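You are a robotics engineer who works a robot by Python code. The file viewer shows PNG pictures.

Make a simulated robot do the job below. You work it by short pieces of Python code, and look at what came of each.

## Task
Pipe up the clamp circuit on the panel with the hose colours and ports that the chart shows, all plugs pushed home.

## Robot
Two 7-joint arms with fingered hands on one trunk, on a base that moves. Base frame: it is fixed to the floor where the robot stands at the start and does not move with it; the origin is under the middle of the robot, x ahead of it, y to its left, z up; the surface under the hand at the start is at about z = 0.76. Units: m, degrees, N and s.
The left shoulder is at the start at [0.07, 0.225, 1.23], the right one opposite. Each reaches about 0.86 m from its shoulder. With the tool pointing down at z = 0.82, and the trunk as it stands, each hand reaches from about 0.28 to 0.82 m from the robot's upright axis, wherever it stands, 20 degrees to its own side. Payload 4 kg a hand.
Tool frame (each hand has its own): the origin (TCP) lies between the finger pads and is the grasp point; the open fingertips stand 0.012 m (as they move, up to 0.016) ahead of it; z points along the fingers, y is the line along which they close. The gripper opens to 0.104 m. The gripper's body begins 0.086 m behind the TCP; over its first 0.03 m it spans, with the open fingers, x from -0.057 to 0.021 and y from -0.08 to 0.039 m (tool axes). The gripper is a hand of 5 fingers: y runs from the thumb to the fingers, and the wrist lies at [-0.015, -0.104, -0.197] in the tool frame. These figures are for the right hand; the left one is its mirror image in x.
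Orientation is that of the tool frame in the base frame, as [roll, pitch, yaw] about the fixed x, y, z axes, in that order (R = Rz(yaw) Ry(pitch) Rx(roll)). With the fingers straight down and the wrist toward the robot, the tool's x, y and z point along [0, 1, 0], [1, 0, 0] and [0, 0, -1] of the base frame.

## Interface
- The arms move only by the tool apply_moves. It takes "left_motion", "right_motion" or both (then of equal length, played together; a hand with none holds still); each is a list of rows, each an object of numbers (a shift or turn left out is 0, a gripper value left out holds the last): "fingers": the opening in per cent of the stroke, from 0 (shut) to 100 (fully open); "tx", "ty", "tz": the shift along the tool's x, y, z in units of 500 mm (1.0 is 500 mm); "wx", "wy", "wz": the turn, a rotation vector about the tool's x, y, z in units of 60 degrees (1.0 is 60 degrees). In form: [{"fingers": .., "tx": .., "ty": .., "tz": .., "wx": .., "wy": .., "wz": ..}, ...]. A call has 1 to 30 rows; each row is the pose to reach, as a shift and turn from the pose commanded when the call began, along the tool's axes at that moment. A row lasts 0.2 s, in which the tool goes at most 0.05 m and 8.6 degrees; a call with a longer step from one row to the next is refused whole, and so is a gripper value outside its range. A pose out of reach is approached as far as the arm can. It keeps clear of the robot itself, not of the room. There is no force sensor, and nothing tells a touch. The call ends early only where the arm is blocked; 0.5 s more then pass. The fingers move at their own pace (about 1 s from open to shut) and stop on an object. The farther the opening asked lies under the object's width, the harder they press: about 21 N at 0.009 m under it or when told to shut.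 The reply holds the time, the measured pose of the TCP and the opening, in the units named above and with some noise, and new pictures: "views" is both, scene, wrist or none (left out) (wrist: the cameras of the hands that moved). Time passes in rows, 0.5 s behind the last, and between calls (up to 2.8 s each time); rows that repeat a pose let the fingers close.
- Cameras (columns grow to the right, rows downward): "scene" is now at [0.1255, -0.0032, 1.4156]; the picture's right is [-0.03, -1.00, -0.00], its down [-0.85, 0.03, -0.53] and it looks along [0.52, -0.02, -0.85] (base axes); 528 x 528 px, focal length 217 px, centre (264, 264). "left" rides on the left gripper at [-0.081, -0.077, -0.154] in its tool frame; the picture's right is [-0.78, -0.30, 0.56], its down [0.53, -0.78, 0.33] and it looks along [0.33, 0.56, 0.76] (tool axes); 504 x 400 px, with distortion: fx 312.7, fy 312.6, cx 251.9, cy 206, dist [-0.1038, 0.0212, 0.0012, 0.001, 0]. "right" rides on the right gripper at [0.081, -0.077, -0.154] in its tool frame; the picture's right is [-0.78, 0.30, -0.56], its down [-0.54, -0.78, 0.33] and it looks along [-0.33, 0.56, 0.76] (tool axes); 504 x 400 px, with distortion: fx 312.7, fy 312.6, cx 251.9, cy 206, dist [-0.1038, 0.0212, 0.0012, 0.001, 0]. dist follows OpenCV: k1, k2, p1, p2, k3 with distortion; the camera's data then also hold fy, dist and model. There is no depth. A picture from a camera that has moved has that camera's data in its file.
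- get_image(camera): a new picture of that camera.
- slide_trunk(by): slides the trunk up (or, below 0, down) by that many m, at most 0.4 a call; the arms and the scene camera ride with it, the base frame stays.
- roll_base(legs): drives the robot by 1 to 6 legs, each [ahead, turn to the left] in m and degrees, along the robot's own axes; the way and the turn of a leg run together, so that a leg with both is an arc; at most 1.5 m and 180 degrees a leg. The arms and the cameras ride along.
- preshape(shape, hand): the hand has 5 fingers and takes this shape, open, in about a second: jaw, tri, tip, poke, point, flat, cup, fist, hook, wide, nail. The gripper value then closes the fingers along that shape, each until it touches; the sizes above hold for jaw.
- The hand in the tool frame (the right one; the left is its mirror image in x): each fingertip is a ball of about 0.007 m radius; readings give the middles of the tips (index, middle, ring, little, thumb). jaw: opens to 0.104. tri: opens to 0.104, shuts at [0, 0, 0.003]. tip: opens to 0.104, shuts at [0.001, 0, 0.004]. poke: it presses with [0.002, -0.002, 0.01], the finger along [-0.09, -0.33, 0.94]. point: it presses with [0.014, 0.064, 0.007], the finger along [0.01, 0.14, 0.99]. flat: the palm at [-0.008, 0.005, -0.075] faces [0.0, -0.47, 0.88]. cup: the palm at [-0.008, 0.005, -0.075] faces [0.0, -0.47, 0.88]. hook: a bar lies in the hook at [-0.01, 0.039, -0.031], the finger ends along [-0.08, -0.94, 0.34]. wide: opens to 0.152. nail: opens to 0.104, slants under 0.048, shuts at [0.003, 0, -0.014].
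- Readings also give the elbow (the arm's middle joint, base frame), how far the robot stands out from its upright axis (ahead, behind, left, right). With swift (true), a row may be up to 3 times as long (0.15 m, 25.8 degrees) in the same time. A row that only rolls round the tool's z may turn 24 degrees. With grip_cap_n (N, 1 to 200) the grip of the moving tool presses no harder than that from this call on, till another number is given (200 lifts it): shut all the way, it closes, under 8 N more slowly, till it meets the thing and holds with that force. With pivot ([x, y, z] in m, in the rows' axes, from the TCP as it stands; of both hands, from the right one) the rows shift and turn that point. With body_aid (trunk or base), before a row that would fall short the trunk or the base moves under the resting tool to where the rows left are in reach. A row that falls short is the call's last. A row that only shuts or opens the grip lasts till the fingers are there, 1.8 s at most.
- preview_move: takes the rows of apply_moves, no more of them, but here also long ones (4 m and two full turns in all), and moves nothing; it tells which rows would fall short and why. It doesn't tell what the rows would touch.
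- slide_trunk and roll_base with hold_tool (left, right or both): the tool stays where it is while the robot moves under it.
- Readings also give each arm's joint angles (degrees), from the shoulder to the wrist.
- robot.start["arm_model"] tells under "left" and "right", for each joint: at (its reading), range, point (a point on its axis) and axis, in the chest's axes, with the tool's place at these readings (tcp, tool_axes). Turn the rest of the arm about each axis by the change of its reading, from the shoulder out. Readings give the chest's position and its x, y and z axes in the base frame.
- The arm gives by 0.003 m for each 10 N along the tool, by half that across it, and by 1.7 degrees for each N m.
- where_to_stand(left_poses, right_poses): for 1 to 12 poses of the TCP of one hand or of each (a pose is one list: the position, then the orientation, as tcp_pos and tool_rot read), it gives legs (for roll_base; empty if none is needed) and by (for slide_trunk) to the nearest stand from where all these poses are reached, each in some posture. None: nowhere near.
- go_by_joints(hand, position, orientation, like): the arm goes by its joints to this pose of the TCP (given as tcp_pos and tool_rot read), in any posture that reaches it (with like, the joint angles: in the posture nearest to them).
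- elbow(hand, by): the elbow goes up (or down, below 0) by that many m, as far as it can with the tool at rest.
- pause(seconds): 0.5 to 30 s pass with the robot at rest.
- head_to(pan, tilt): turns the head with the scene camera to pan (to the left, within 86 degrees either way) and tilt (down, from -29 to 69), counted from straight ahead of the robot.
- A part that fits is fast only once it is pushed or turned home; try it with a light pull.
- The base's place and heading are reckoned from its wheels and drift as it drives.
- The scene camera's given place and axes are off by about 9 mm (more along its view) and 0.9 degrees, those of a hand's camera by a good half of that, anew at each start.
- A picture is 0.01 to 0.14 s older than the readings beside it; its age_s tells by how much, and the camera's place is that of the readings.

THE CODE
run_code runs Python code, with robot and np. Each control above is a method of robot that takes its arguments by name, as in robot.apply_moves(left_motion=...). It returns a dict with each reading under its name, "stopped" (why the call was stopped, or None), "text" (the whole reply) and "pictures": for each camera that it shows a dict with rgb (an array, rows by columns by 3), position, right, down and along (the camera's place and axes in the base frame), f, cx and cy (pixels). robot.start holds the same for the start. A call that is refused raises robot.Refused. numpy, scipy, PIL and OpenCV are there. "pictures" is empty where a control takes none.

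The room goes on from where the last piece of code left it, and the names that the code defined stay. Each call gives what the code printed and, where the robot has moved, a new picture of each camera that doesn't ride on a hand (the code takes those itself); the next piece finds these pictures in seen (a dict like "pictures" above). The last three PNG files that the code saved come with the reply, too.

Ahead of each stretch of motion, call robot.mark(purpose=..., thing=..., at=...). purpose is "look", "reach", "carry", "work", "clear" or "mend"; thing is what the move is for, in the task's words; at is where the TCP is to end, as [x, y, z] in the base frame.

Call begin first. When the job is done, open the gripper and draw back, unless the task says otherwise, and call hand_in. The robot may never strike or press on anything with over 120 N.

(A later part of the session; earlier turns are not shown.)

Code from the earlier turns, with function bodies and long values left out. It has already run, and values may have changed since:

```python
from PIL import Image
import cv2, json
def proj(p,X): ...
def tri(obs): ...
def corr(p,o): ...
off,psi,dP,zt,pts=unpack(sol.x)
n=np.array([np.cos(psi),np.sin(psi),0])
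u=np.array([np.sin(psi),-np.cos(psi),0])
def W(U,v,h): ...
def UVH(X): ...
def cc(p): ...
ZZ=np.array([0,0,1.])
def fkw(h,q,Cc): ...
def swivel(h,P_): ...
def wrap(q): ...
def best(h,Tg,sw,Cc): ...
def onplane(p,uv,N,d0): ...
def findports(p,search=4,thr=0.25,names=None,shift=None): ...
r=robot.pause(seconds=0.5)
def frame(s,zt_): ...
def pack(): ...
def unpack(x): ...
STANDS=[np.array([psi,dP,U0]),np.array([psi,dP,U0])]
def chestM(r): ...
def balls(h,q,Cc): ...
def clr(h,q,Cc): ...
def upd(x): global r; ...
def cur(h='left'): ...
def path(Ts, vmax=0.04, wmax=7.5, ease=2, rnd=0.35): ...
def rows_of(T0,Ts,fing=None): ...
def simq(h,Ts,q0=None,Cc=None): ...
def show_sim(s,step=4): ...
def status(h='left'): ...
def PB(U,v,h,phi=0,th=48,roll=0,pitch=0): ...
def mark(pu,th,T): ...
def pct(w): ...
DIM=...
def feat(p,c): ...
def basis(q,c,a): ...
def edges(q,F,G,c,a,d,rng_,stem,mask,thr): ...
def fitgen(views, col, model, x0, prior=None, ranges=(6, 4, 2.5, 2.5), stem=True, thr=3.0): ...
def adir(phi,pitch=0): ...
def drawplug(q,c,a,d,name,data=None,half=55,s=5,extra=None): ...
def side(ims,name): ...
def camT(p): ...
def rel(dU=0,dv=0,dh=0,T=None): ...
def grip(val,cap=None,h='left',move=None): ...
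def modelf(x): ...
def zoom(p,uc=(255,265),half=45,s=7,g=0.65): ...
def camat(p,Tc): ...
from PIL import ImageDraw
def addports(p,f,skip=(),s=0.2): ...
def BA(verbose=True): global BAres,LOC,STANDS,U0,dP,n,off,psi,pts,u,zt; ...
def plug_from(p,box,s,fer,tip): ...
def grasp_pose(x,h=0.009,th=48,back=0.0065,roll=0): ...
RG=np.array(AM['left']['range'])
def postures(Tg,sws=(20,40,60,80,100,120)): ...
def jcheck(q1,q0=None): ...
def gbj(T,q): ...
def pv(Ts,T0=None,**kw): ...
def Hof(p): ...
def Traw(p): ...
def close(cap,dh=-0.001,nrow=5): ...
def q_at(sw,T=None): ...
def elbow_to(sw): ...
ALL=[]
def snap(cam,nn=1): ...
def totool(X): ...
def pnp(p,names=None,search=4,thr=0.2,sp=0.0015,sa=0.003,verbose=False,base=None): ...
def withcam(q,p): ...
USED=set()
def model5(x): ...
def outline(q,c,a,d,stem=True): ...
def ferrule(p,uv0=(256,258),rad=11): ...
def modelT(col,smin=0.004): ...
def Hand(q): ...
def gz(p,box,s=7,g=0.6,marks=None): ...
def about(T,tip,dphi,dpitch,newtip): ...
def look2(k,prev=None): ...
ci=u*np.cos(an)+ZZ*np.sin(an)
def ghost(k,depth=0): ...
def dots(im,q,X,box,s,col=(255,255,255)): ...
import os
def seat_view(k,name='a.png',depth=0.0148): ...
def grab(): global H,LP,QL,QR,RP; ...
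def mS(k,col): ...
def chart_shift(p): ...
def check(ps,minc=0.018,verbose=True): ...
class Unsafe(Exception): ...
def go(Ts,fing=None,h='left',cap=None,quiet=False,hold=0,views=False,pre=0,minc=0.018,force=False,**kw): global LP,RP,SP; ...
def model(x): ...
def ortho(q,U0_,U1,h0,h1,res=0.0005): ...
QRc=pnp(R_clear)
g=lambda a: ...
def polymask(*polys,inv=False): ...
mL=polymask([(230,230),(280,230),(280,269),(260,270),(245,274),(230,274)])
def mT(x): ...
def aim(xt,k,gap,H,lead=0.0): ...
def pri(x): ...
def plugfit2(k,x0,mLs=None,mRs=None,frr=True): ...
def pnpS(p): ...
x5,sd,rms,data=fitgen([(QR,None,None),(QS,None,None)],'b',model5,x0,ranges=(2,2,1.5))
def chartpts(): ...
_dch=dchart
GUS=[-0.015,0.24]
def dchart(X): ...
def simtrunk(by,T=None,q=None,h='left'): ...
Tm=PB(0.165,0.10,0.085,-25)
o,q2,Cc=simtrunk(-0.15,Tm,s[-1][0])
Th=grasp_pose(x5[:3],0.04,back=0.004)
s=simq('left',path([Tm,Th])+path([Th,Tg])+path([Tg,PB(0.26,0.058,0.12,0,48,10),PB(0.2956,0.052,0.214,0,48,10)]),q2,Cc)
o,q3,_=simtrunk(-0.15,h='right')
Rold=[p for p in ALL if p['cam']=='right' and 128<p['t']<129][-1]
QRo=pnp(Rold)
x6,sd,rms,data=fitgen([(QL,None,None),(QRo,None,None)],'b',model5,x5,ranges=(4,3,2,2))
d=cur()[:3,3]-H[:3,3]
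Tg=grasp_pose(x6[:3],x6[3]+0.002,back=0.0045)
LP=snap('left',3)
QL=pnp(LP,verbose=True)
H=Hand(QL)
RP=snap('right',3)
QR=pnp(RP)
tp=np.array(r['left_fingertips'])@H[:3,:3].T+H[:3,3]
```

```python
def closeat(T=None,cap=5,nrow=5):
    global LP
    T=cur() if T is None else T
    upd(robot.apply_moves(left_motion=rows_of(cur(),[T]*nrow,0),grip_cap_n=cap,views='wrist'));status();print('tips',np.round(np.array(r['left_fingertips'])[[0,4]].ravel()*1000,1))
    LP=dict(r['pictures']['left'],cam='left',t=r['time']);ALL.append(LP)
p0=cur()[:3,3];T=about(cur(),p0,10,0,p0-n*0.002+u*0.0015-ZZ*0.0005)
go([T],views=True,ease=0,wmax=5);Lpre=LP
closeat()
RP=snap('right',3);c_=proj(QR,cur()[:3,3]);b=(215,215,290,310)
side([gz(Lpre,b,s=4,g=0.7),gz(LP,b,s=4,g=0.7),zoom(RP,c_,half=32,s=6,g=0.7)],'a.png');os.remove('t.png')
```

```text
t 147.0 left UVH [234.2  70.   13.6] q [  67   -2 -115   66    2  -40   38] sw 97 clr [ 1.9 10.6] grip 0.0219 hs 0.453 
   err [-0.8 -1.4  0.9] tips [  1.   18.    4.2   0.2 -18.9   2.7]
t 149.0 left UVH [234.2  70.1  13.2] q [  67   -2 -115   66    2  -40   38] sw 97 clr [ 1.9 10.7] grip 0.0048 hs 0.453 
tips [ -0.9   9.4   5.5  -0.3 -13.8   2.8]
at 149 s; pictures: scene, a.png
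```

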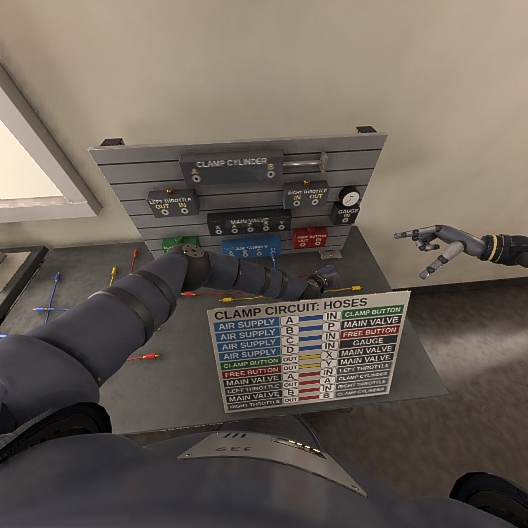

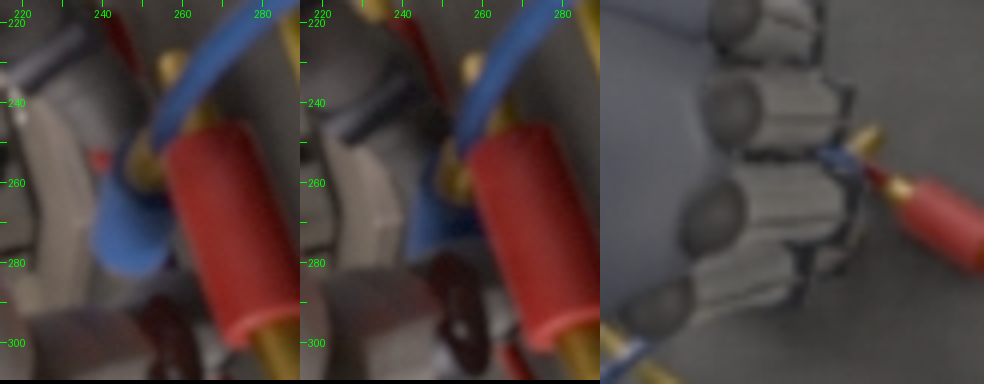

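```python
mark('carry','blue hose plug to GAUGE IN',PB(0.2956,0.019,0.213))
go([rel(0,-0.004,0.04),PB(0.27,0.056,0.14,0,48,18),PB(0.2956,0.052,0.215,0,49,25)],views=True,minc=0.015)
LPa=snap('left',2);RPa=snap('right',3);QR=pnp(RPa);QL=pnp(LPa,verbose=True)
o2=ortho(cc(LPa),0.245,0.345,0.17,0.27,0.00025)
c_=proj(QR,pts['G']-n*0.035);b2=(int(c_[0])-35,int(c_[1])-25,int(c_[0])+30,int(c_[1])+30)
side([Image.fromarray(g(o2)),gz(LPa,(215,215,290,305),s=5),gz(RPa,b2,s=8,g=0.7)],'a.png');os.remove('t.png')
```

```text
t 151.0 left UVH [296.   50.7 215.2] q [ 75   4 -98  80  -7 -40  48] sw 87 clr [2.9 8.8] grip 0.0049 hs 0.454 
   err [ 0.4 -1.3  0.2] tips [ -1.3   8.7   5.1  -0.3 -13.8   2.8]
no ports
at 151 s; pictures: scene, a.png
```

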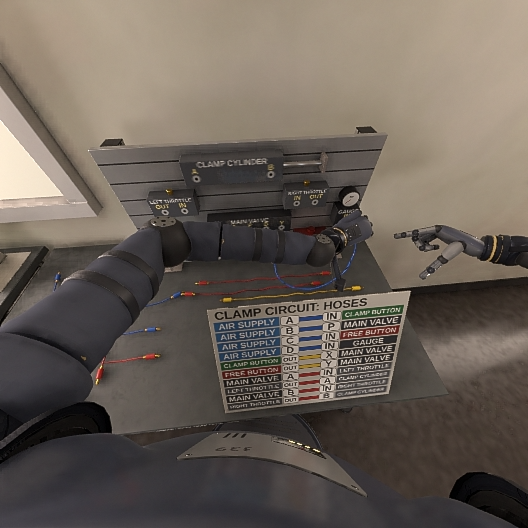

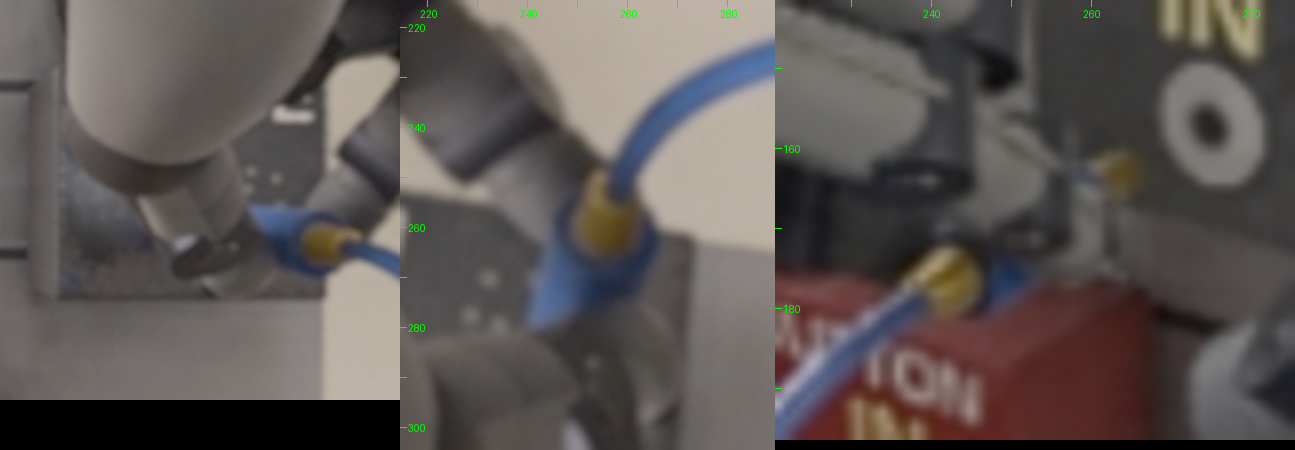

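```python
def atstand(p):
    q=corr(p,off[p['cam']]+p.get('nu',np.zeros(6)));s=p.get('stand',1)
    if s==1: return q
    M0,O0=frame(STANDS[s],zt);M1,O1=frame(STANDS[1],zt);A=M1@M0.T;q['position']=A@(q['position']-O0)+O1
    for k in ('right','down','along'): q[k]=A@q[k]
    return q
EXT=(-0.33,0.35,0.04,0.46);RES=0.0005
srcs=[b[0] for b in BAres if len(b[1])>=16 and b[0]['cam']!='scene']
ors=[ortho(atstand(p),*EXT,RES) for p in srcs]+[ortho(QRc,*EXT,RES)]
print([p['cam'] for p in srcs])
im=Image.fromarray(np.vstack([np.hstack([g(ors[0]),g(ors[1])]),np.hstack([g(ors[2]),g(ors[3])])]));im.resize((im.width*5//10,im.height*5//10),Image.LANCZOS).save('a.png')
```

```text
['right', 'left', 'left', 'right']
at 151 s; pictures: a.png
```

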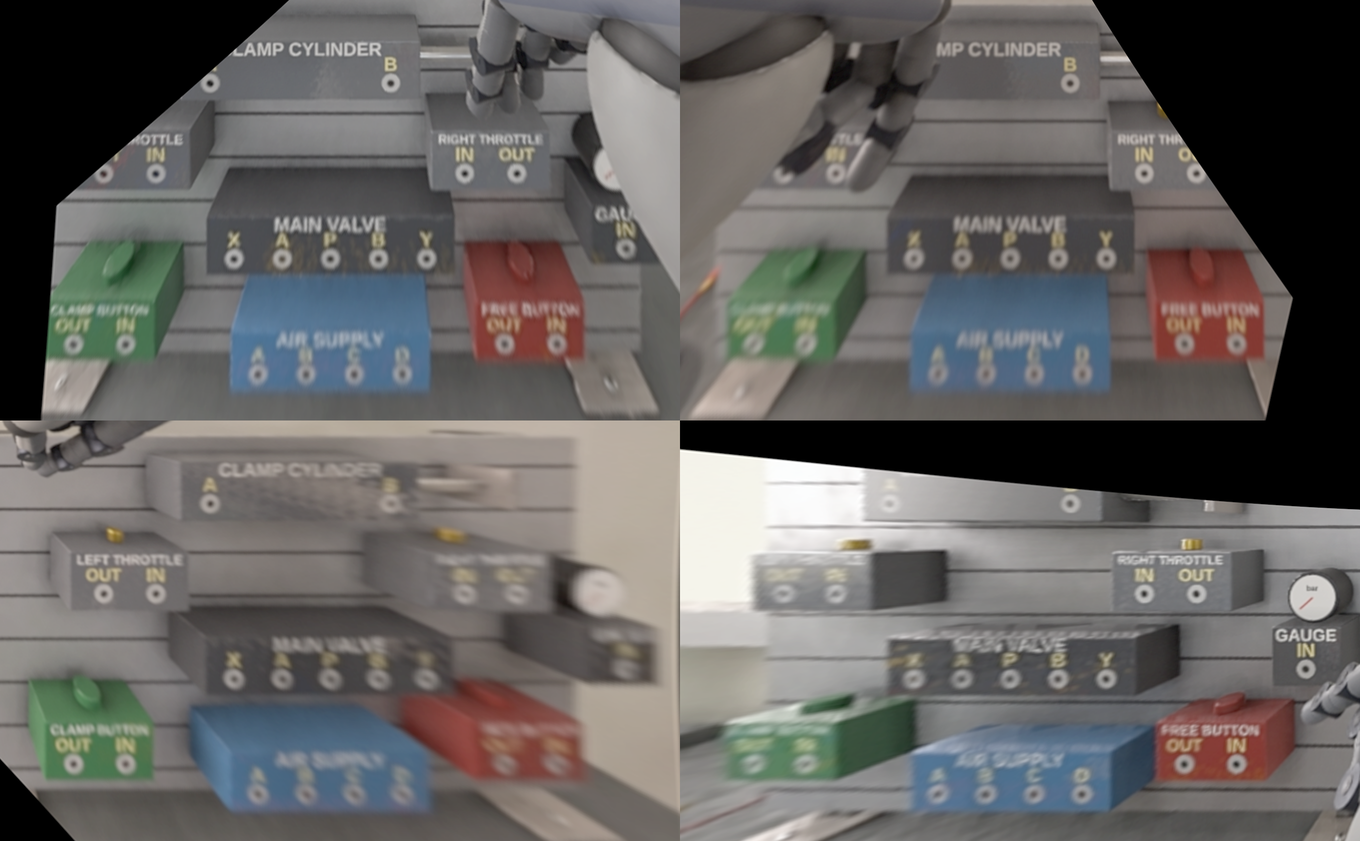

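```python
import os
QL=dict(cc(LPa)); QL['position']=np.array(QL['position'])+u*0.00275-ZZ*0.0003
H=Hand(QL); print('hand',np.round(UVH(H[:3,3])*1000,1),'cur',np.round(UVH(cur()[:3,3])*1000,1))
LP=LPa;RP=RPa
X,e=tri([(QL,(256,258.5)),(QR,(241.8,176.5))]);print('ferrule',np.round(UVH(X)*1000,1),np.round(np.array(e)*1000,2))
COL='b'
x0=np.array([UVH(X)[0],UVH(X)[1]-0.044,UVH(X)[2],0,0])
res=plugfit2('G',x0,mL,None)
print(type(res),len(res)); xt=res[0] if isinstance(res,tuple) else res
print(np.round(xt[:3]*1000,1),xt[3:])
print(np.round(UVH(pts['G'])*1000,1))
c,a,d=mT(xt)
def plugpts(c,a,d=DIM['b']):
    e1=np.cross(a,ZZ);e1/=np.linalg.norm(e1);e2=np.cross(a,e1);t=np.linspace(0,2*np.pi,40,endpoint=False);C=np.cos(t)[:,None]*e1+np.sin(t)[:,None]*e2
    return np.vstack([c+a*d['Lb']/2+d['R']*C,c-a*d['Lb']/2+d['R']*C,c+a*(d['Lb']/2+d['Ls'])+d['rs']*C[::2]])
b1=(215,215,300,305);cR=proj(QR,c);b2=(int(cR[0])-25,int(cR[1])-30,int(cR[0])+40,int(cR[1])+25)
i1=dots(gz(LP,b1,s=6),QL,plugpts(c,a),b1,6);i2=dots(gz(RP,b2,s=9),QR,plugpts(c,a),b2,9)
i2=dots(i2,QR,pts['G']+0.0035*ci,b2,9,(0,255,0))
side([i1,i2],'a.png');os.remove('t.png')
```

```text
hand [298.6  49.  215.6] cur [296.   50.7 215.2]
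ferrule [297.3  61.1 211.1] [0.08 0.08]
<class 'tuple'> 4
[300.4  18.9 211.4] [-3.8803  0.4646]
[295.6   0.  211.7]
at 151 s; pictures: a.png
```

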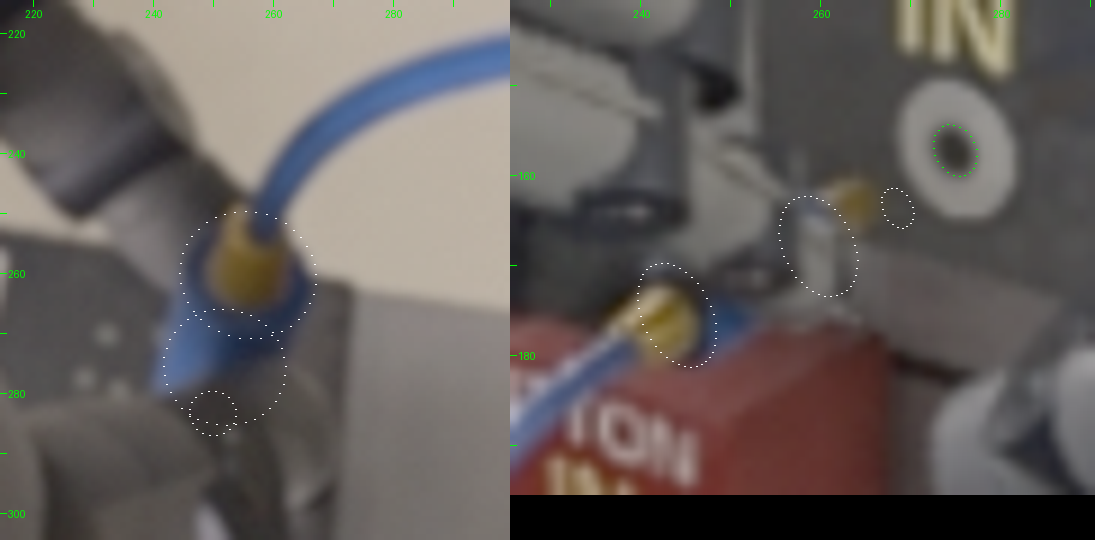

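```python
from scipy.optimize import least_squares
def manfit(obs,x0,pri=(4,6)):
    # obs: list of (cam, s behind tip in m, uv, sigma)
    def f(x):
        a=adir(x[3],x[4]);t=W(*x[:3])
        return np.r_[np.concatenate([(proj(q,t-a*s)-np.array(uv))/sg for q,s,uv,sg in obs]),x[3]/pri[0],x[4]/pri[1]]
    o=least_squares(f,x0,x_scale=[.001,.001,.001,1,1]);return o.x,o.fun
for st in (0.001,0.003):
  xt,f=manfit([(QL,0.0393,(255.3,261.5),0.5),(QL,0.045,(256,258.5),0.7),(QR,0.045,(241.8,176.5),0.5),(QR,st,(264,163),0.5)],x0)
  print(np.round(xt[:3]*1000,1),xt[3:].round(1),f.round(1))
c,a,d=mT(xt)
i1=dots(gz(LP,b1,s=6),QL,plugpts(c,a),b1,6);i2=dots(gz(RP,b2,s=9),QR,plugpts(c,a),b2,9)
i2=dots(i2,QR,pts['G']+0.0035*ci,b2,9,(0,255,0))
side([i1,i2],'a.png');os.remove('t.png')
side([Image.fromarray(g(LP['rgb'])),Image.fromarray(g(RP['rgb']))],'b.png')
```

```text
[293.9  17.2 210.3] [ 4.9 -1.3] [-0.2  1.8  0.1 -2.3 -0.5  0.4  0.7 -0.   1.2 -0.2]
[295.1  16.9 211.2] [ 3.3 -0. ] [-0.4  1.6  0.2 -2.  -0.4  0.4  0.6  0.   0.8 -0. ]
at 151 s; pictures: a.png, b.png
```

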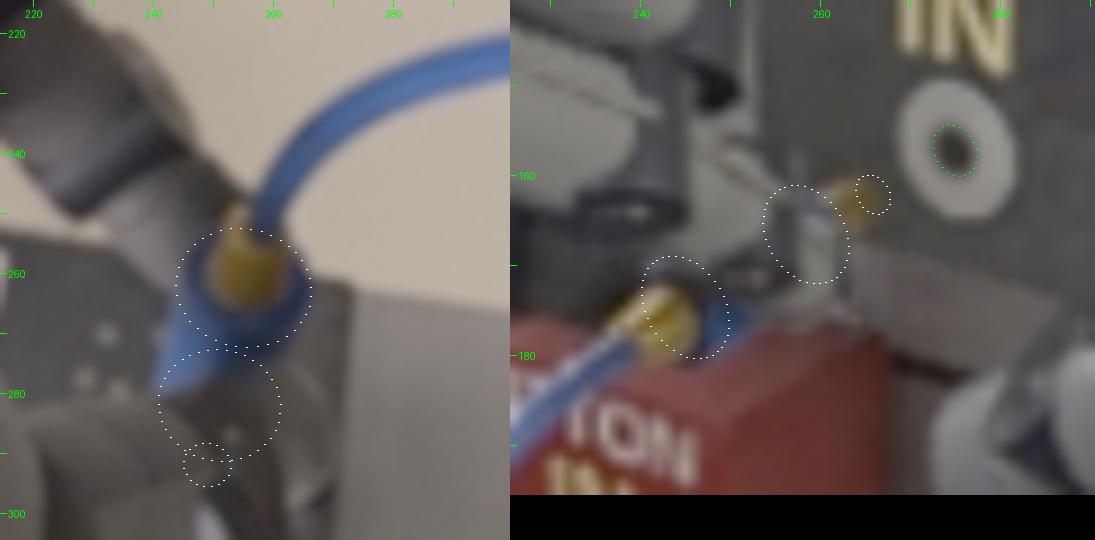

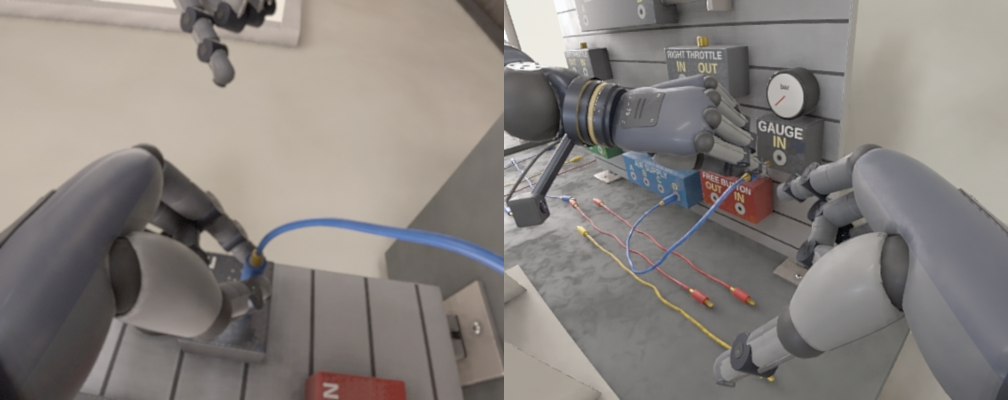

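```python
xt=np.array([0.2945,0.017,0.2108,3.5,-0.5])
T=aim(xt,'G',0.0035,H)
mark('carry','blue hose plug to GAUGE IN',T)
go([T],views=True,vmax=0.006)
RP=snap('right',2);QR=pnp(RP)
cR=proj(QR,pts['G']-n*0.02);b2=(int(cR[0])-30,int(cR[1])-28,int(cR[0])+30,int(cR[1])+25)
i1=gz(LP,b1,s=6);i2=dots(gz(RP,b2,s=10),QR,np.vstack([ghost('G',-0.0035),pts['G']-n*0.0035+0.0026*ci[::2]]),b2,10)
side([i1,i2],'a.png');os.remove('t.png')
```

```text
t 152.5 left UVH [294.7  38.8 215.4] q [ 75   5 -98  78  -8 -33  48] sw 88 clr [4.6 7.2] grip 0.0065 hs 0.454 
   err [-0.5  1.3 -0.4] tips [ -1.3   8.7   5.1  -0.3 -13.8   2.8]
at 153 s; pictures: scene, a.png
```

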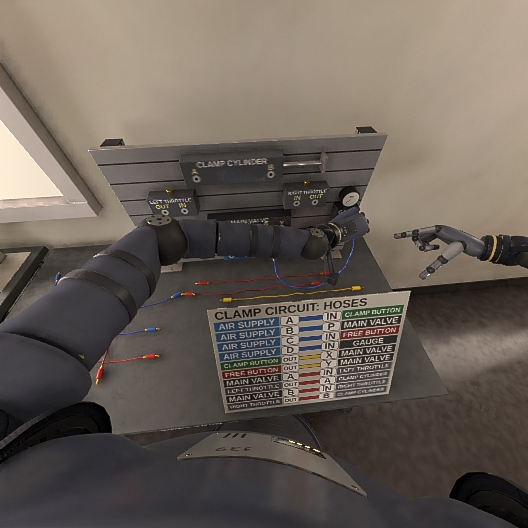

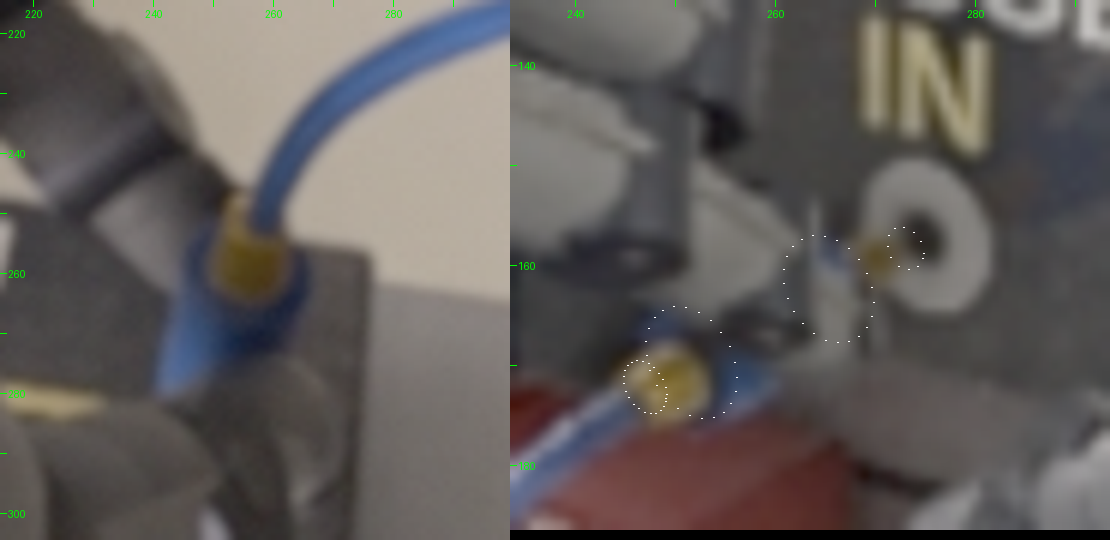

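```python
QL=dict(cc(LP)); QL['position']=np.array(QL['position'])+u*0.00275-ZZ*0.0003
o1=ortho(QL,.245,.345,.17,.27,0.00025)
ref=cv2.resize(ors[3][int((0.46-.27)/RES):int((0.46-.17)/RES),int((.245+.33)/RES):int((.345+.33)/RES)],None,fx=2,fy=2,interpolation=cv2.INTER_CUBIC)
im=Image.fromarray(g(o1));D=ImageDraw.Draw(im)
for x in (70,336): D.line([(x,0),(x,400)],fill=(0,255,0))
D.line([(0,299),(400,299)],fill=(0,255,0));D.rectangle([190,132,238,186],outline=(0,255,0))
side([im,Image.fromarray(g(ref))],'a.png')
fl=ferrule(LP,(256,258),11);print(fl)
X,e=tri([(QL,(256,258)),(QR,(249,172))]);print('ferrule',np.round(UVH(X)*1000,1),np.round(np.array(e)*1000,2))
xt,f=manfit([(QL,0.045,(256,258),0.7),(QR,0.045,(249,172),0.5),(QR,0.002,(270,159.3),0.5)],x0);print(np.round(xt[:3]*1000,1),xt[3:].round(1),f.round(1))
```

```text
(array([255.9942, 256.7404]), np.float64(135.3330013761103))
ferrule [296.5  48.3 211.8] [0.43 0.43]
[292.8   3.5 210.5] [ 4.6 -1.9] [ 0.7 -0.2 -0.4 -1.   0.3 -0.   1.1 -0.3]
at 153 s; pictures: a.png
```

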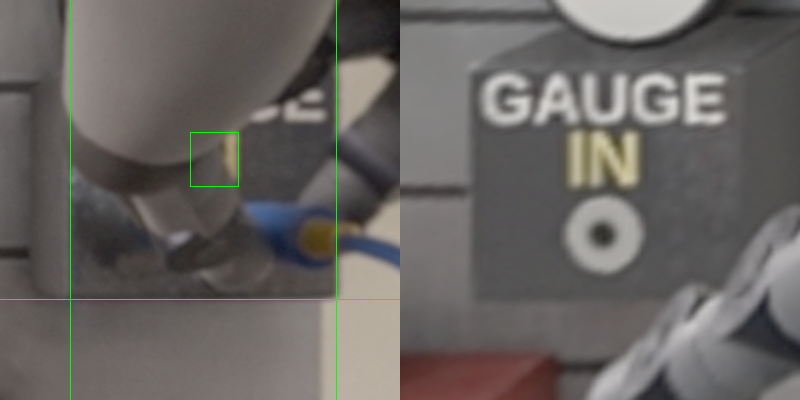

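```python
Tpre=cur().copy()
T=rel(0.0,-0.0105,0.0)
mark('work','push blue plug into GAUGE IN',T)
go([T],views=True,vmax=0.004)
RP=snap('right',2);QR=pnp(RP)
i1=gz(LP,b1,s=6);i2=dots(gz(RP,b2,s=10),QR,np.vstack([ghost('G',0.005)]),b2,10)
side([i1,i2],'a.png');os.remove('t.png');print(ferrule(LP,(256,258),11))
```

```text
t 154.4 left UVH [295.5  30.3 215.1] q [ 75   5 -98  76  -8 -32  48] sw 88 clr [5.4 6.3] grip 0.0066 hs 0.454 
   err [ 0.7  2.  -0.3] tips [ -1.3   8.7   5.1  -1.3 -13.6   2.7]
(array([256.137 , 257.1839]), np.float64(119.11897946280922))
at 155 s; pictures: scene, a.png
```

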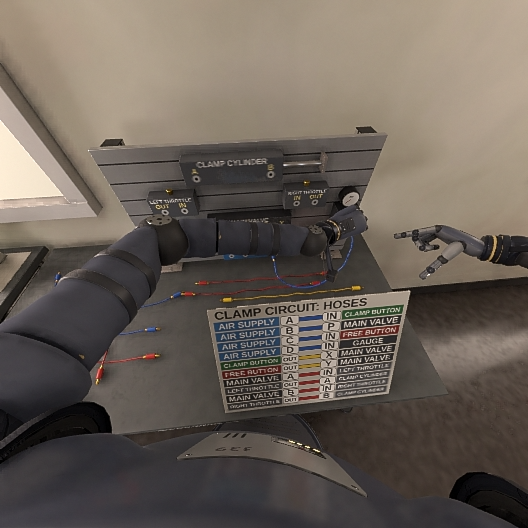

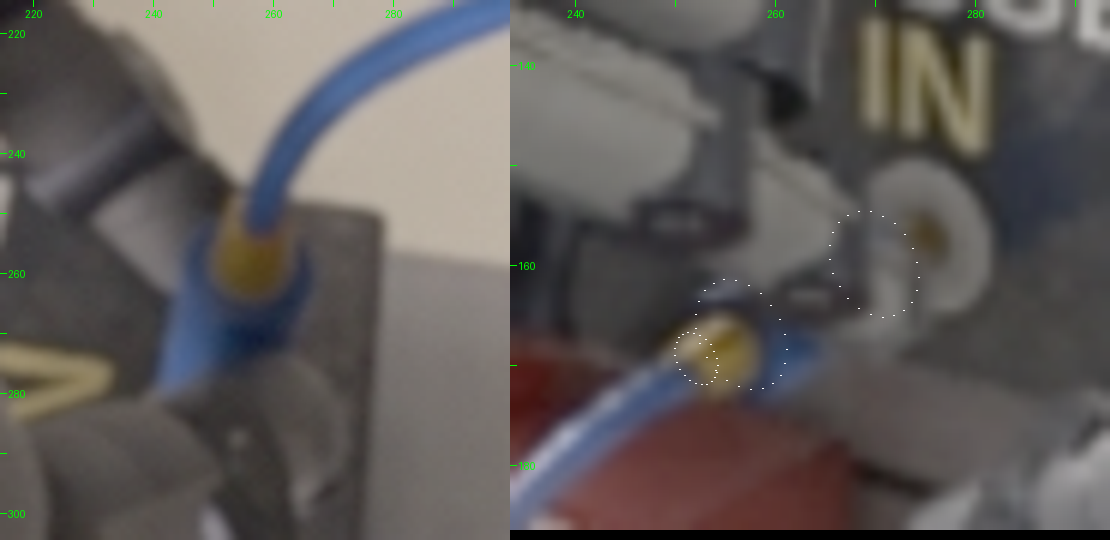

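```python
T=rel(0.0,-0.012,0.0)
go([T],views=True,vmax=0.004,cap=200,fing=0,pre=1)
RP=snap('right',2);QR=pnp(RP)
i1=gz(LP,b1,s=6);i2=dots(gz(RP,b2,s=10),QR,np.vstack([ghost('G',0.0125)]),b2,10)
side([i1,i2],'a.png');os.remove('t.png');print(ferrule(LP,(256,258),11))
def depth_of(Q,uv,k,s=0.0435):
    ds=np.linspace(-0.02,0.02,401);P=proj(Q,pts[k]+np.outer(ds-s,n));e=np.linalg.norm(P-np.array(uv),axis=1);j=e.argmin();return round(ds[j]*1000,1),round(e[j],2)
fr=ferrule(RP,proj(QR,pts['G']-n*0.032),6);print(fr,depth_of(QR,fr[0],'G'))
```

```text
t 156.4 left UVH [295.7  21.8 215.1] q [ 76   5 -98  74  -8 -29  49] sw 90 clr [6.1 5.6] grip 0.0053 hs 0.454 
   err [0.2 3.4 0. ] tips [ -1.    7.6   4.1  -1.8 -13.4   3.4]
(array([256.9436, 253.7482]), np.float64(142.66167220326582))
(array([258.9316, 166.6631]), np.float64(42.870301215013605)) (np.float64(11.8), np.float64(0.07))
at 156 s; pictures: scene, a.png
```

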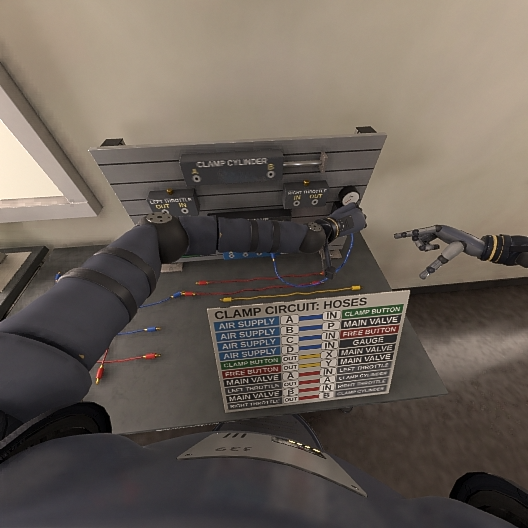

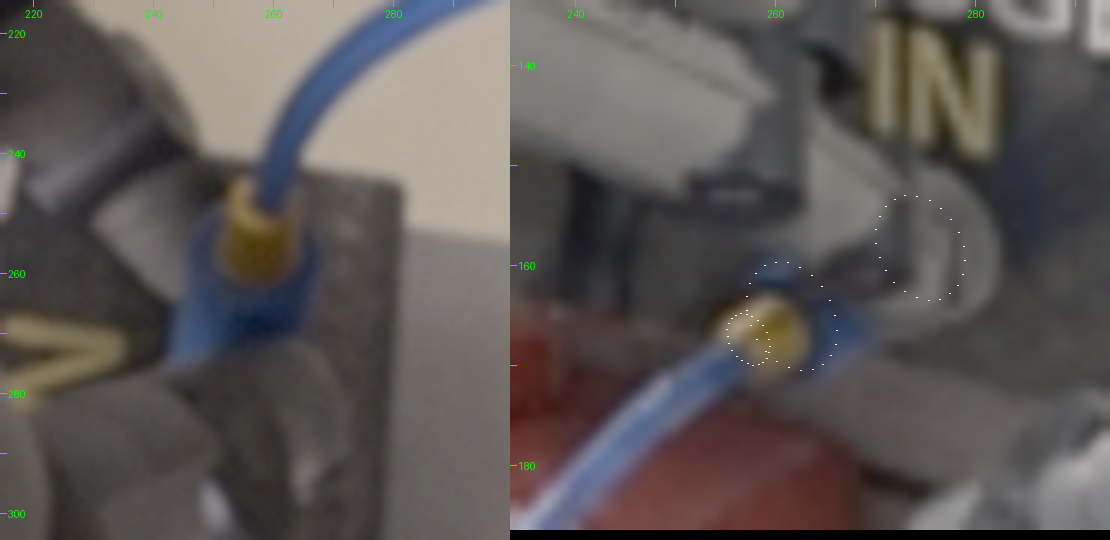

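```python
fr=ferrule(RP,proj(QR,pts['SD']-n*0.032),5);print('SD ref',fr,depth_of(QR,fr[0],'SD'))
T=rel(0.0,-0.002,0.0)
go([T],vmax=0.004,fing=0)
RP=snap('right',2);QR=pnp(RP);fr=ferrule(RP,proj(QR,pts['G']-n*0.032),6);print(fr,depth_of(QR,fr[0],'G'))
i0=dots(gz(RP,b2,s=8,g=0.6),QR,np.vstack([ghost('G',0.0125)]),b2,8)
mark('work','light pull on the blue plug in GAUGE IN',rel(0,0.008,0))
go([rel(0,0.008,0)],views=True,vmax=0.004,cap=6,fing=0)
RP=snap('right',2);QR=pnp(RP);fr=ferrule(RP,proj(QR,pts['G']-n*0.032),6);print(fr,depth_of(QR,fr[0],'G'))
i1=gz(LP,b1,s=5);i2=dots(gz(RP,b2,s=8),QR,np.vstack([ghost('G',0.0125)]),b2,8)
side([i0,i1,i2],'a.png');os.remove('t.png');print(ferrule(LP,(256,255),11))
```

```text
SD ref (array([157.6569, 203.2242]), np.float64(16.91495866968761)) (np.float64(10.4), np.float64(0.07))
t 157.2 left UVH [295.5  21.5 215. ] q [ 76   5 -98  74  -8 -29  49] sw 90 clr [6.1 5.5] grip 0.0056 hs 0.454 
   err [-0.2  1.7 -0.1] tips [ -1.    7.6   4.1  -1.4 -12.8   2.7]
(array([259.6752, 167.375 ]), np.float64(38.89394456061808)) (np.float64(12.2), np.float64(0.83))
t 158.8 left UVH [293.3  22.4 216.1] q [ 76   5 -98  75  -9 -30  49] sw 89 clr [6.  5.6] grip 0.0071 hs 0.454 
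   err [-2.2 -7.1  1.1] tips [ -0.9   9.2   4.1   0.1 -14.3   3.9]
(array([257.2618, 166.3935]), np.float64(45.37265927608995)) (np.float64(10.6), np.float64(0.52))
(array([256.6204, 256.4773]), np.float64(120.70121033872074))
at 159 s; pictures: scene, a.png
```

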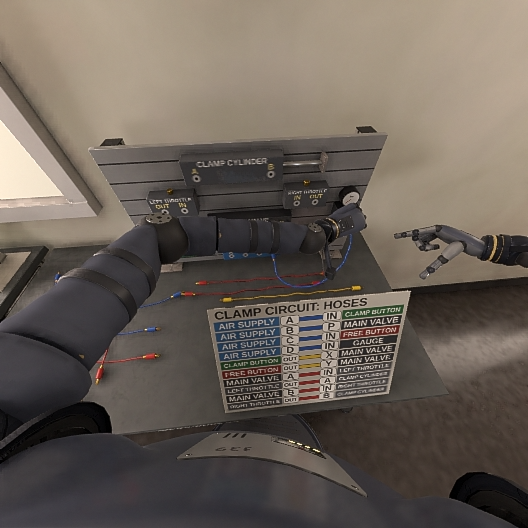

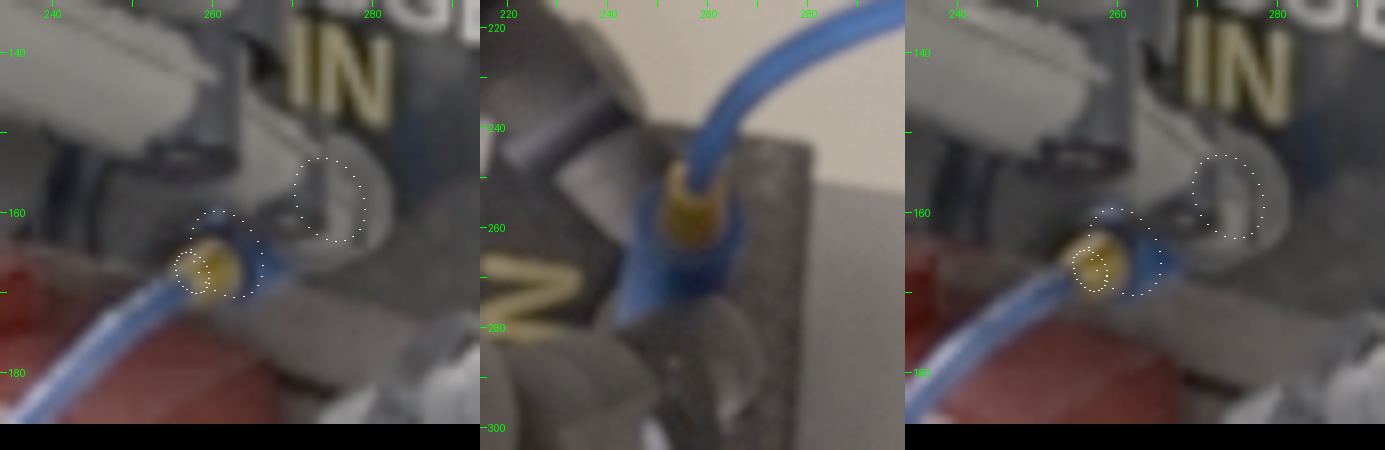

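```python
go([rel(0,0.005,0)],views=True,vmax=0.004,cap=6,fing=0)
RP=snap('right',2);QR=pnp(RP);fr=ferrule(RP,proj(QR,pts['G']-n*0.032),6);print(fr,depth_of(QR,fr[0],'G'))
i1=gz(LP,b1,s=5);i2=dots(gz(RP,b2,s=8),QR,np.vstack([ghost('G',0.0125)]),b2,8)
side([i1,i2],'a.png');os.remove('t.png');print(ferrule(LP,(256,255),11))
```

```text
t 159.9 left UVH [293.5  23.7 214.9] q [ 76   5 -98  75  -9 -31  48] sw 89 clr [5.9 5.8] grip 0.0058 hs 0.454 
   err [ 0.1 -3.7 -1.2] tips [ -0.9   9.2   4.1   0.9 -12.9   2.8]
(array([256.9095, 166.9439]), np.float64(49.08428468160174)) (np.float64(9.9), np.float64(0.39))
(array([255.9003, 257.9344]), np.float64(119.96089383316682))
at 160 s; pictures: scene, a.png
```

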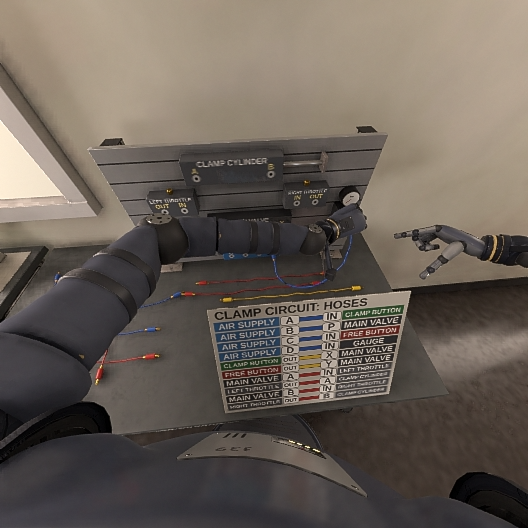

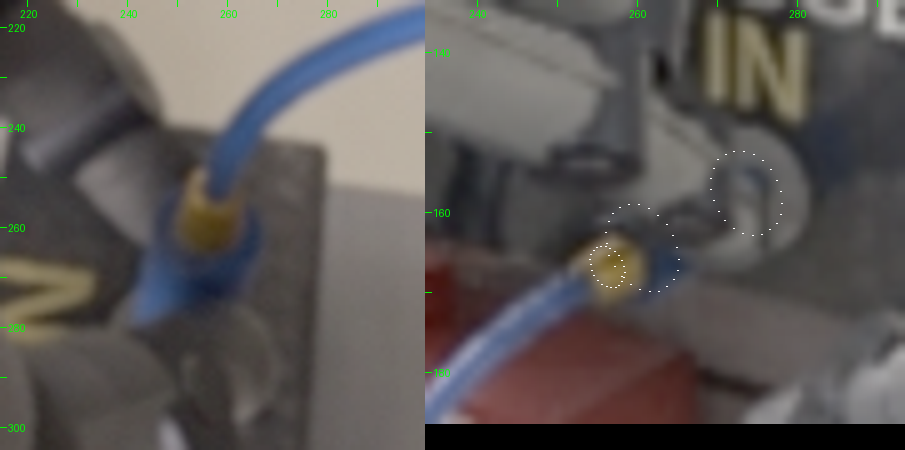

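```python
USED.add('G')
SP=snap('scene',3);q=cc(SP)
im=Image.fromarray(g(SP['rgb'])).crop((0,220,230,430)).resize((920,840),Image.BICUBIC);im.save('a.png')
xF=[-0.717,-0.037,14]
Tg=grasp_pose(xF,h=0.005,back=0.0045)
way=[PB(0.29,0.05,0.245,-3,49,25),PB(-0.2,0.058,0.25,0,48,15),PB(-0.5,0.07,0.2,8,48,0),rel(0,0.02,0.07,Tg)]
ps=path([cur()]+way);print(len(ps));s=simq('left',ps);show_sim(s,3);check(ps)
s2=simq('left',path([way[-1],Tg]),s[-1][0]);show_sim(s2,2)
print(UVH(np.array(r['left_elbow'])) if 'left_elbow' in r else list(r.keys()))
```

```text
30
   0 [ 77   6 -99  78  -7 -33  48] True [4.8 6.6] sw 90
   3 [  81   22 -101  100   -3  -39   46] True [2.3 8.5] sw 93
   6 [  84   41 -104  115   -3  -36   44] True [2.  8.8] sw 96
   8 [  86   54 -106  122   -4  -29   42] True [1.9 8.9] sw 99
   9 [  87   61 -108  124   -3  -25   40] True [3. 9.] sw 100
   12 [ 102   80 -122  125    6   -8   27] True [12.7  9.2] sw 103
   15 [ 130  101 -143  120  112  -18  -90] True [21.1  9.7] sw 92
   18 [ 131  114 -135  110  115  -37 -105] True [27.7 45.1] sw 82
   21 [ 133  117 -132   95  118  -49 -119] True [27.7 45.1] sw 78
   24 [ 157  115 -145   65  122  -60 -137] False [27.7 43.1] sw 69
   27 [ 168  115 -145   24   96  -80 -153] False [27.7 41.8] sw 64
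   29 [ 168  110 -145   13   82  -85 -155] False [27.7 41.4] sw 66
check False ik False min clr [1.9 6.6] at 8 / 30 end [ 168  110 -145   13   82  -85 -155] sw 66
   0 [ 168  110 -145   12   80  -84 -156] False [27.7 41.4] sw 66
   2 [ 168  114 -144   18   79  -84 -154] False [27.7 41.7] sw 64
   3 [ 168  117 -141   25   84  -84 -151] False [27.7 42. ] sw 60
[-0.1694  0.1927  0.3662]
at 160 s; pictures: a.png
```

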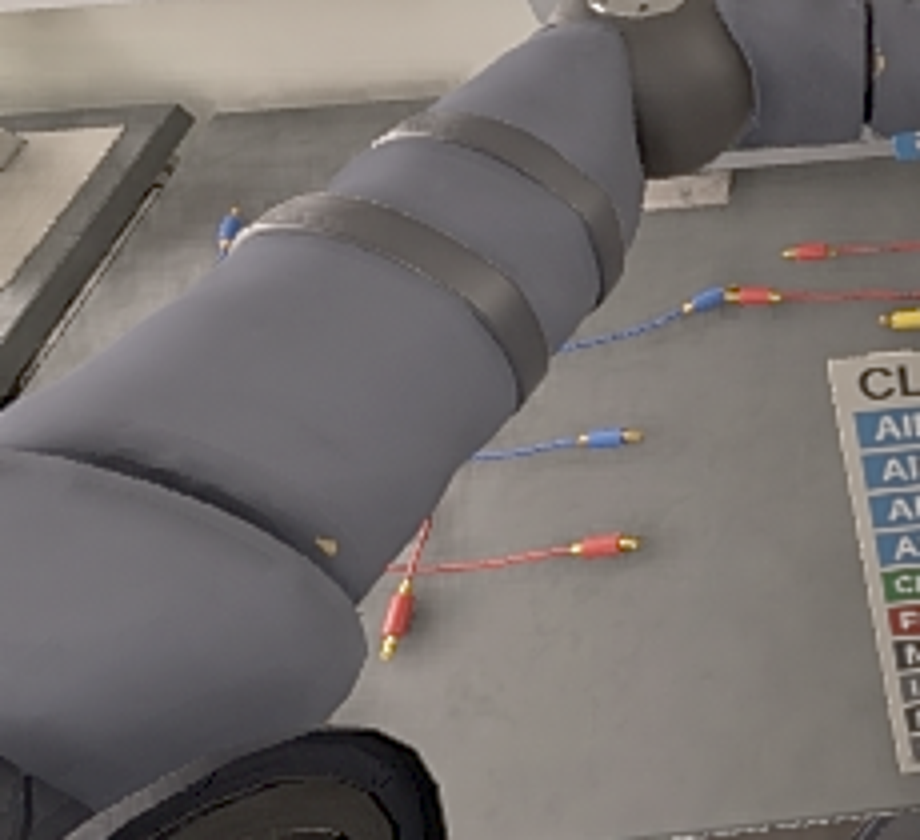

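```python
print(np.round(RG).tolist())
Cc0=chestM(r);print('hs now',0.454)
def chest_at(hs):
    C=chestM(r).copy();C[2,3]+=hs-HS();return C
def HS():
    return float(UVH(fkw('left',r['left_joint angles'],chestM(r))[1][0])[2])
print(HS(),[np.round(UVH(p),3) for p in fkw('left',r['left_joint angles'],chestM(r))[1]])
def postures2(Tg,Cc,sws=(0,20,40,60,80,100,120,140)):
    out=[]
    for sw in sws:
        b=best('left',Tg,sw,Cc)
        if b is None or not b[1]: continue
        q=b[0];q2=q.copy();q2[4]+=180;q2[6]+=180;q2[5]*=-1;q2=wrap(q2)
        for qq in (q,q2):
            mg=np.minimum(qq-RG[:,0],RG[:,1]-qq).min()
            if mg>0: out.append((sw,qq.round().astype(int).tolist(),round(mg),np.round(np.array(clr('left',qq,Cc))*100,1).tolist()))
    return out
for hs in (0.45,0.6,0.7):
    Tg=grasp_pose([-0.61,0.40,-166],h=0.005,back=0.0045)
    print(hs);[print('  ',o) for o in postures2(Tg,chest_at(hs))]
```

```text
[[-66.0, 170.0], [-23.0, 147.0], [-147.0, 147.0], [2.0, 144.0], [-164.0, 164.0], [-115.0, 115.0], [-172.0, 172.0]]
hs now 0.454
0.4539918447969592 [array([-0.166,  0.523,  0.454]), array([-0.234,  0.507,  0.454]), array([-0.219,  0.412,  0.429]), array([-0.167,  0.194,  0.369]), array([-0.072,  0.169,  0.343]), array([0.133, 0.156, 0.298]), array([0.177, 0.125, 0.286])]
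0.45
   (0, [7, 12, 62, 82, -58, -101, 28], 14, [16.7, 33.5])
   (0, [7, 12, 62, 82, 122, 101, -152], 14, [16.7, 33.5])
   (20, [-4, 20, 49, 82, -41, -112, 37], 3, [22.4, 40.0])
   (20, [-4, 20, 49, 82, 139, 112, -143], 3, [22.4, 40.0])
   (100, [-33, 64, 5, 82, 44, -110, 93], 5, [27.4, 44.6])
   (100, [-33, 64, 5, 82, -136, 110, -87], 5, [27.4, 44.6])
   (120, [-30, 77, -13, 82, 61, -99, 101], 16, [27.4, 42.3])
   (120, [-30, 77, -13, 82, -119, 99, -79], 16, [27.4, 42.3])
   (140, [41, 85, -100, 82, 76, -87, 106], 28, [27.4, 39.4])
   (140, [41, 85, -100, 82, -104, 87, -74], 28, [27.4, 39.4])
0.6
   (0, [10, 19, 61, 43, -57, -84, 55], 31, [22.2, 32.8])
   (0, [10, 19, 61, 43, 123, 84, -125], 31, [22.2, 32.8])
   (20, [4, 23, 44, 43, -39, -90, 60], 25, [25.5, 35.8])
   (20, [4, 23, 44, 43, 141, 90, -120], 23, [25.5, 35.8])
   (40, [0, 29, 28, 43, -20, -93, 67], 22, [28.6, 39.6])
   (40, [0, 29, 28, 43, 160, 93, -113], 4, [28.6, 39.6])
   (60, [-3, 36, 10, 43, -1, -95, 74], 20, [31.0, 40.8])
   (80, [-3, 43, -8, 43, 18, -94, 82], 21, [32.7, 40.7])
   (80, [-3, 43, -8, 43, -162, 94, -98], 2, [32.7, 40.7])
   (100, [0, 49, -29, 43, 37, -90, 88], 25, [33.8, 40.0])
   (100, [0, 49, -29, 43, -143, 90, -92], 21, [33.8, 40.0])
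   (120, [8, 55, -54, 43, 55, -85, 93], 30, [34.3, 38.3])
   (120, [8, 55, -54, 43, -125, 85, -87], 30, [34.3, 38.3])
   (140, [19, 57, -82, 43, 73, -78, 97], 37, [34.2, 36.2])
   (140, [19, 57, -82, 43, -107, 78, -83], 37, [34.2, 36.2])
0.7
at 160 s; pictures: none, as the robot has not moved
```

```python
Tg=grasp_pose([-0.61,0.40,194],h=0.005,back=0.0045)
way=[PB(0.29,0.05,0.245,-3,49,25),PB(-0.2,0.058,0.25,10,48,15),PB(-0.42,0.14,0.2,75,48,0),PB(-0.56,0.28,0.13,140,48,0),rel(0,-0.015,0.06,Tg),Tg]
ps=path([cur()]+way);print(len(ps))
for hs in (0.454,0.52,0.6):
    Cc=chest_at(hs);o,q1,_=simtrunk(hs-HS(),way[0])
    s=simq('left',ps[1:],q1,Cc);print(hs);show_sim(s,5)
```

```text
41
0.454
   0 [ 79   9 -99  86  -4 -37  47] True [3.  7.9] sw 91
   5 [  83   40 -103  117   -3  -42   45] True [1.3 9.2] sw 96
   7 [  85   53 -105  124   -3  -38   43] True [1.  9.6] sw 98
   10 [  89   74 -110  129   -1  -26   37] True [ 7. 10.] sw 100
   15 [  94   95 -116  138    6  -41   29] True [13.4 13.8] sw 100
   20 [  92   96 -119  139    9  -75   41] True [13.6 15.9] sw 102
   25 [  90   93 -124  133   17  -99   64] True [17.  21.1] sw 107
   30 [  90   95 -127  118   36 -105   85] True [26.6 42. ] sw 113
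   35 [  88   93 -132   98   62 -101  101] True [27.7 41.7] sw 124
   39 [  78   82 -143   81   82  -81  107] True [27.7 38.1] sw 149
0.52
   0 [ 70   8 -98  79 -15 -34  51] True [3.  7.9] sw 86
   5 [  73   39 -102  111  -15  -40   49] True [1.3 9.2] sw 93
   7 [  73   52 -103  118  -17  -37   48] True [1.  9.6] sw 96
   10 [  73   71 -104  124  -22  -26   50] True [ 7. 10.] sw 102
   15 [  70   89 -107  132  -16  -41   48] True [13.4 13.8] sw 109
   20 [  68   89 -109  132   -3  -74   54] True [13.6 15.9] sw 111
   25 [  65   86 -111  125   13  -95   76] True [17.  21.1] sw 116
   30 [  62   86 -111  110   37  -97   95] True [ 26.6 100. ] sw 124
   35 [  56   83 -112   88   66  -90  105] True [ 32. 100.] sw 135
   39 [  45   73 -116   68   84  -76  106] True [31.6 37.2] sw 152
0.6
   0 [ 59   4 -95  68 -33 -28  58] True [3.  7.9] sw 78
   5 [ 60  36 -99 101 -30 -36  54] True [1.3 9.2] sw 88
   7 [ 59  48 -99 108 -33 -34  56] True [1.  9.6] sw 93
   10 [ 55  66 -97 114 -43 -27  63] True [ 7. 10.] sw 102
   15 [ 49  80 -98 122 -33 -44  62] True [13.4 13.8] sw 115
   20 [ 46  80 -99 121 -12 -74  64] True [13.6 15.9] sw 117
   25 [ 42  76 -97 113   8 -92  82] True [17.  21.1] sw 120
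   30 [ 37  75 -94  97  34 -91  98] True [ 26.6 100. ] sw 127
   35 [ 30  71 -90  72  63 -85 104] True [ 36.4 100. ] sw 135
   39 [ 22  57 -89  43  77 -76  97] True [34.1 35.8] sw 144
at 160 s; pictures: none, as the robot has not moved
```

```python
T1=rel(0,0.022,0.022)
mark('clear','blue plug in GAUGE IN',T1)
grip(pct(0.028),cap=5)
go([T1],vmax=0.02)
mark('reach','second blue hose, near plug',grasp_pose([-0.61,0.40,194],h=0.005,back=0.0045))
upd(robot.slide_trunk(by=0.08,hold_tool='right'));status();status('right')
RP=snap('right',2);QR=pnp(RP);fr=ferrule(RP,proj(QR,pts['G']-n*0.032),6);print(fr,depth_of(QR,fr[0],'G'))
gz(RP,(110,110,310,290),s=4).save('a.png');os.remove('t.png')
```

```text
t 162.2 left UVH [294.9  27.4 215.5] q [ 76   5 -98  76  -9 -31  48] sw 89 clr [5.6 6.1] grip 0.0296 hs 0.453 
[0.0005, 0.0217, 0.0039] [-0.0001, -0.0222, 0.0023]
t 163.4 left UVH [293.3  45.9 236.4] q [ 78   6 -98  82  -5 -36  47] sw 90 clr [3.2 7.9] grip 0.0296 hs 0.453 
   err [-0.2  0.3 -0.5] tips [  0.5  21.7   3.9  -0.1 -22.2   2.3]
t 165.3 left UVH [294.5  45.4 317.4] q [ 78   6 -99  82  -5 -36  47] sw 90 clr [5.9 7.9] grip 0.0296 hs 0.532 
t 165.3 right UVH [406.  170.3 226.8] q [ 41  54 -47  59 143 -70 -54] sw 77 clr [14.2 50.3] grip 0.1039 hs 0.532 
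(array([258.3166, 167.2358]), np.float64(35.53044468738128)) (np.float64(10.4), np.float64(0.94))
at 165 s; pictures: scene, a.png
```

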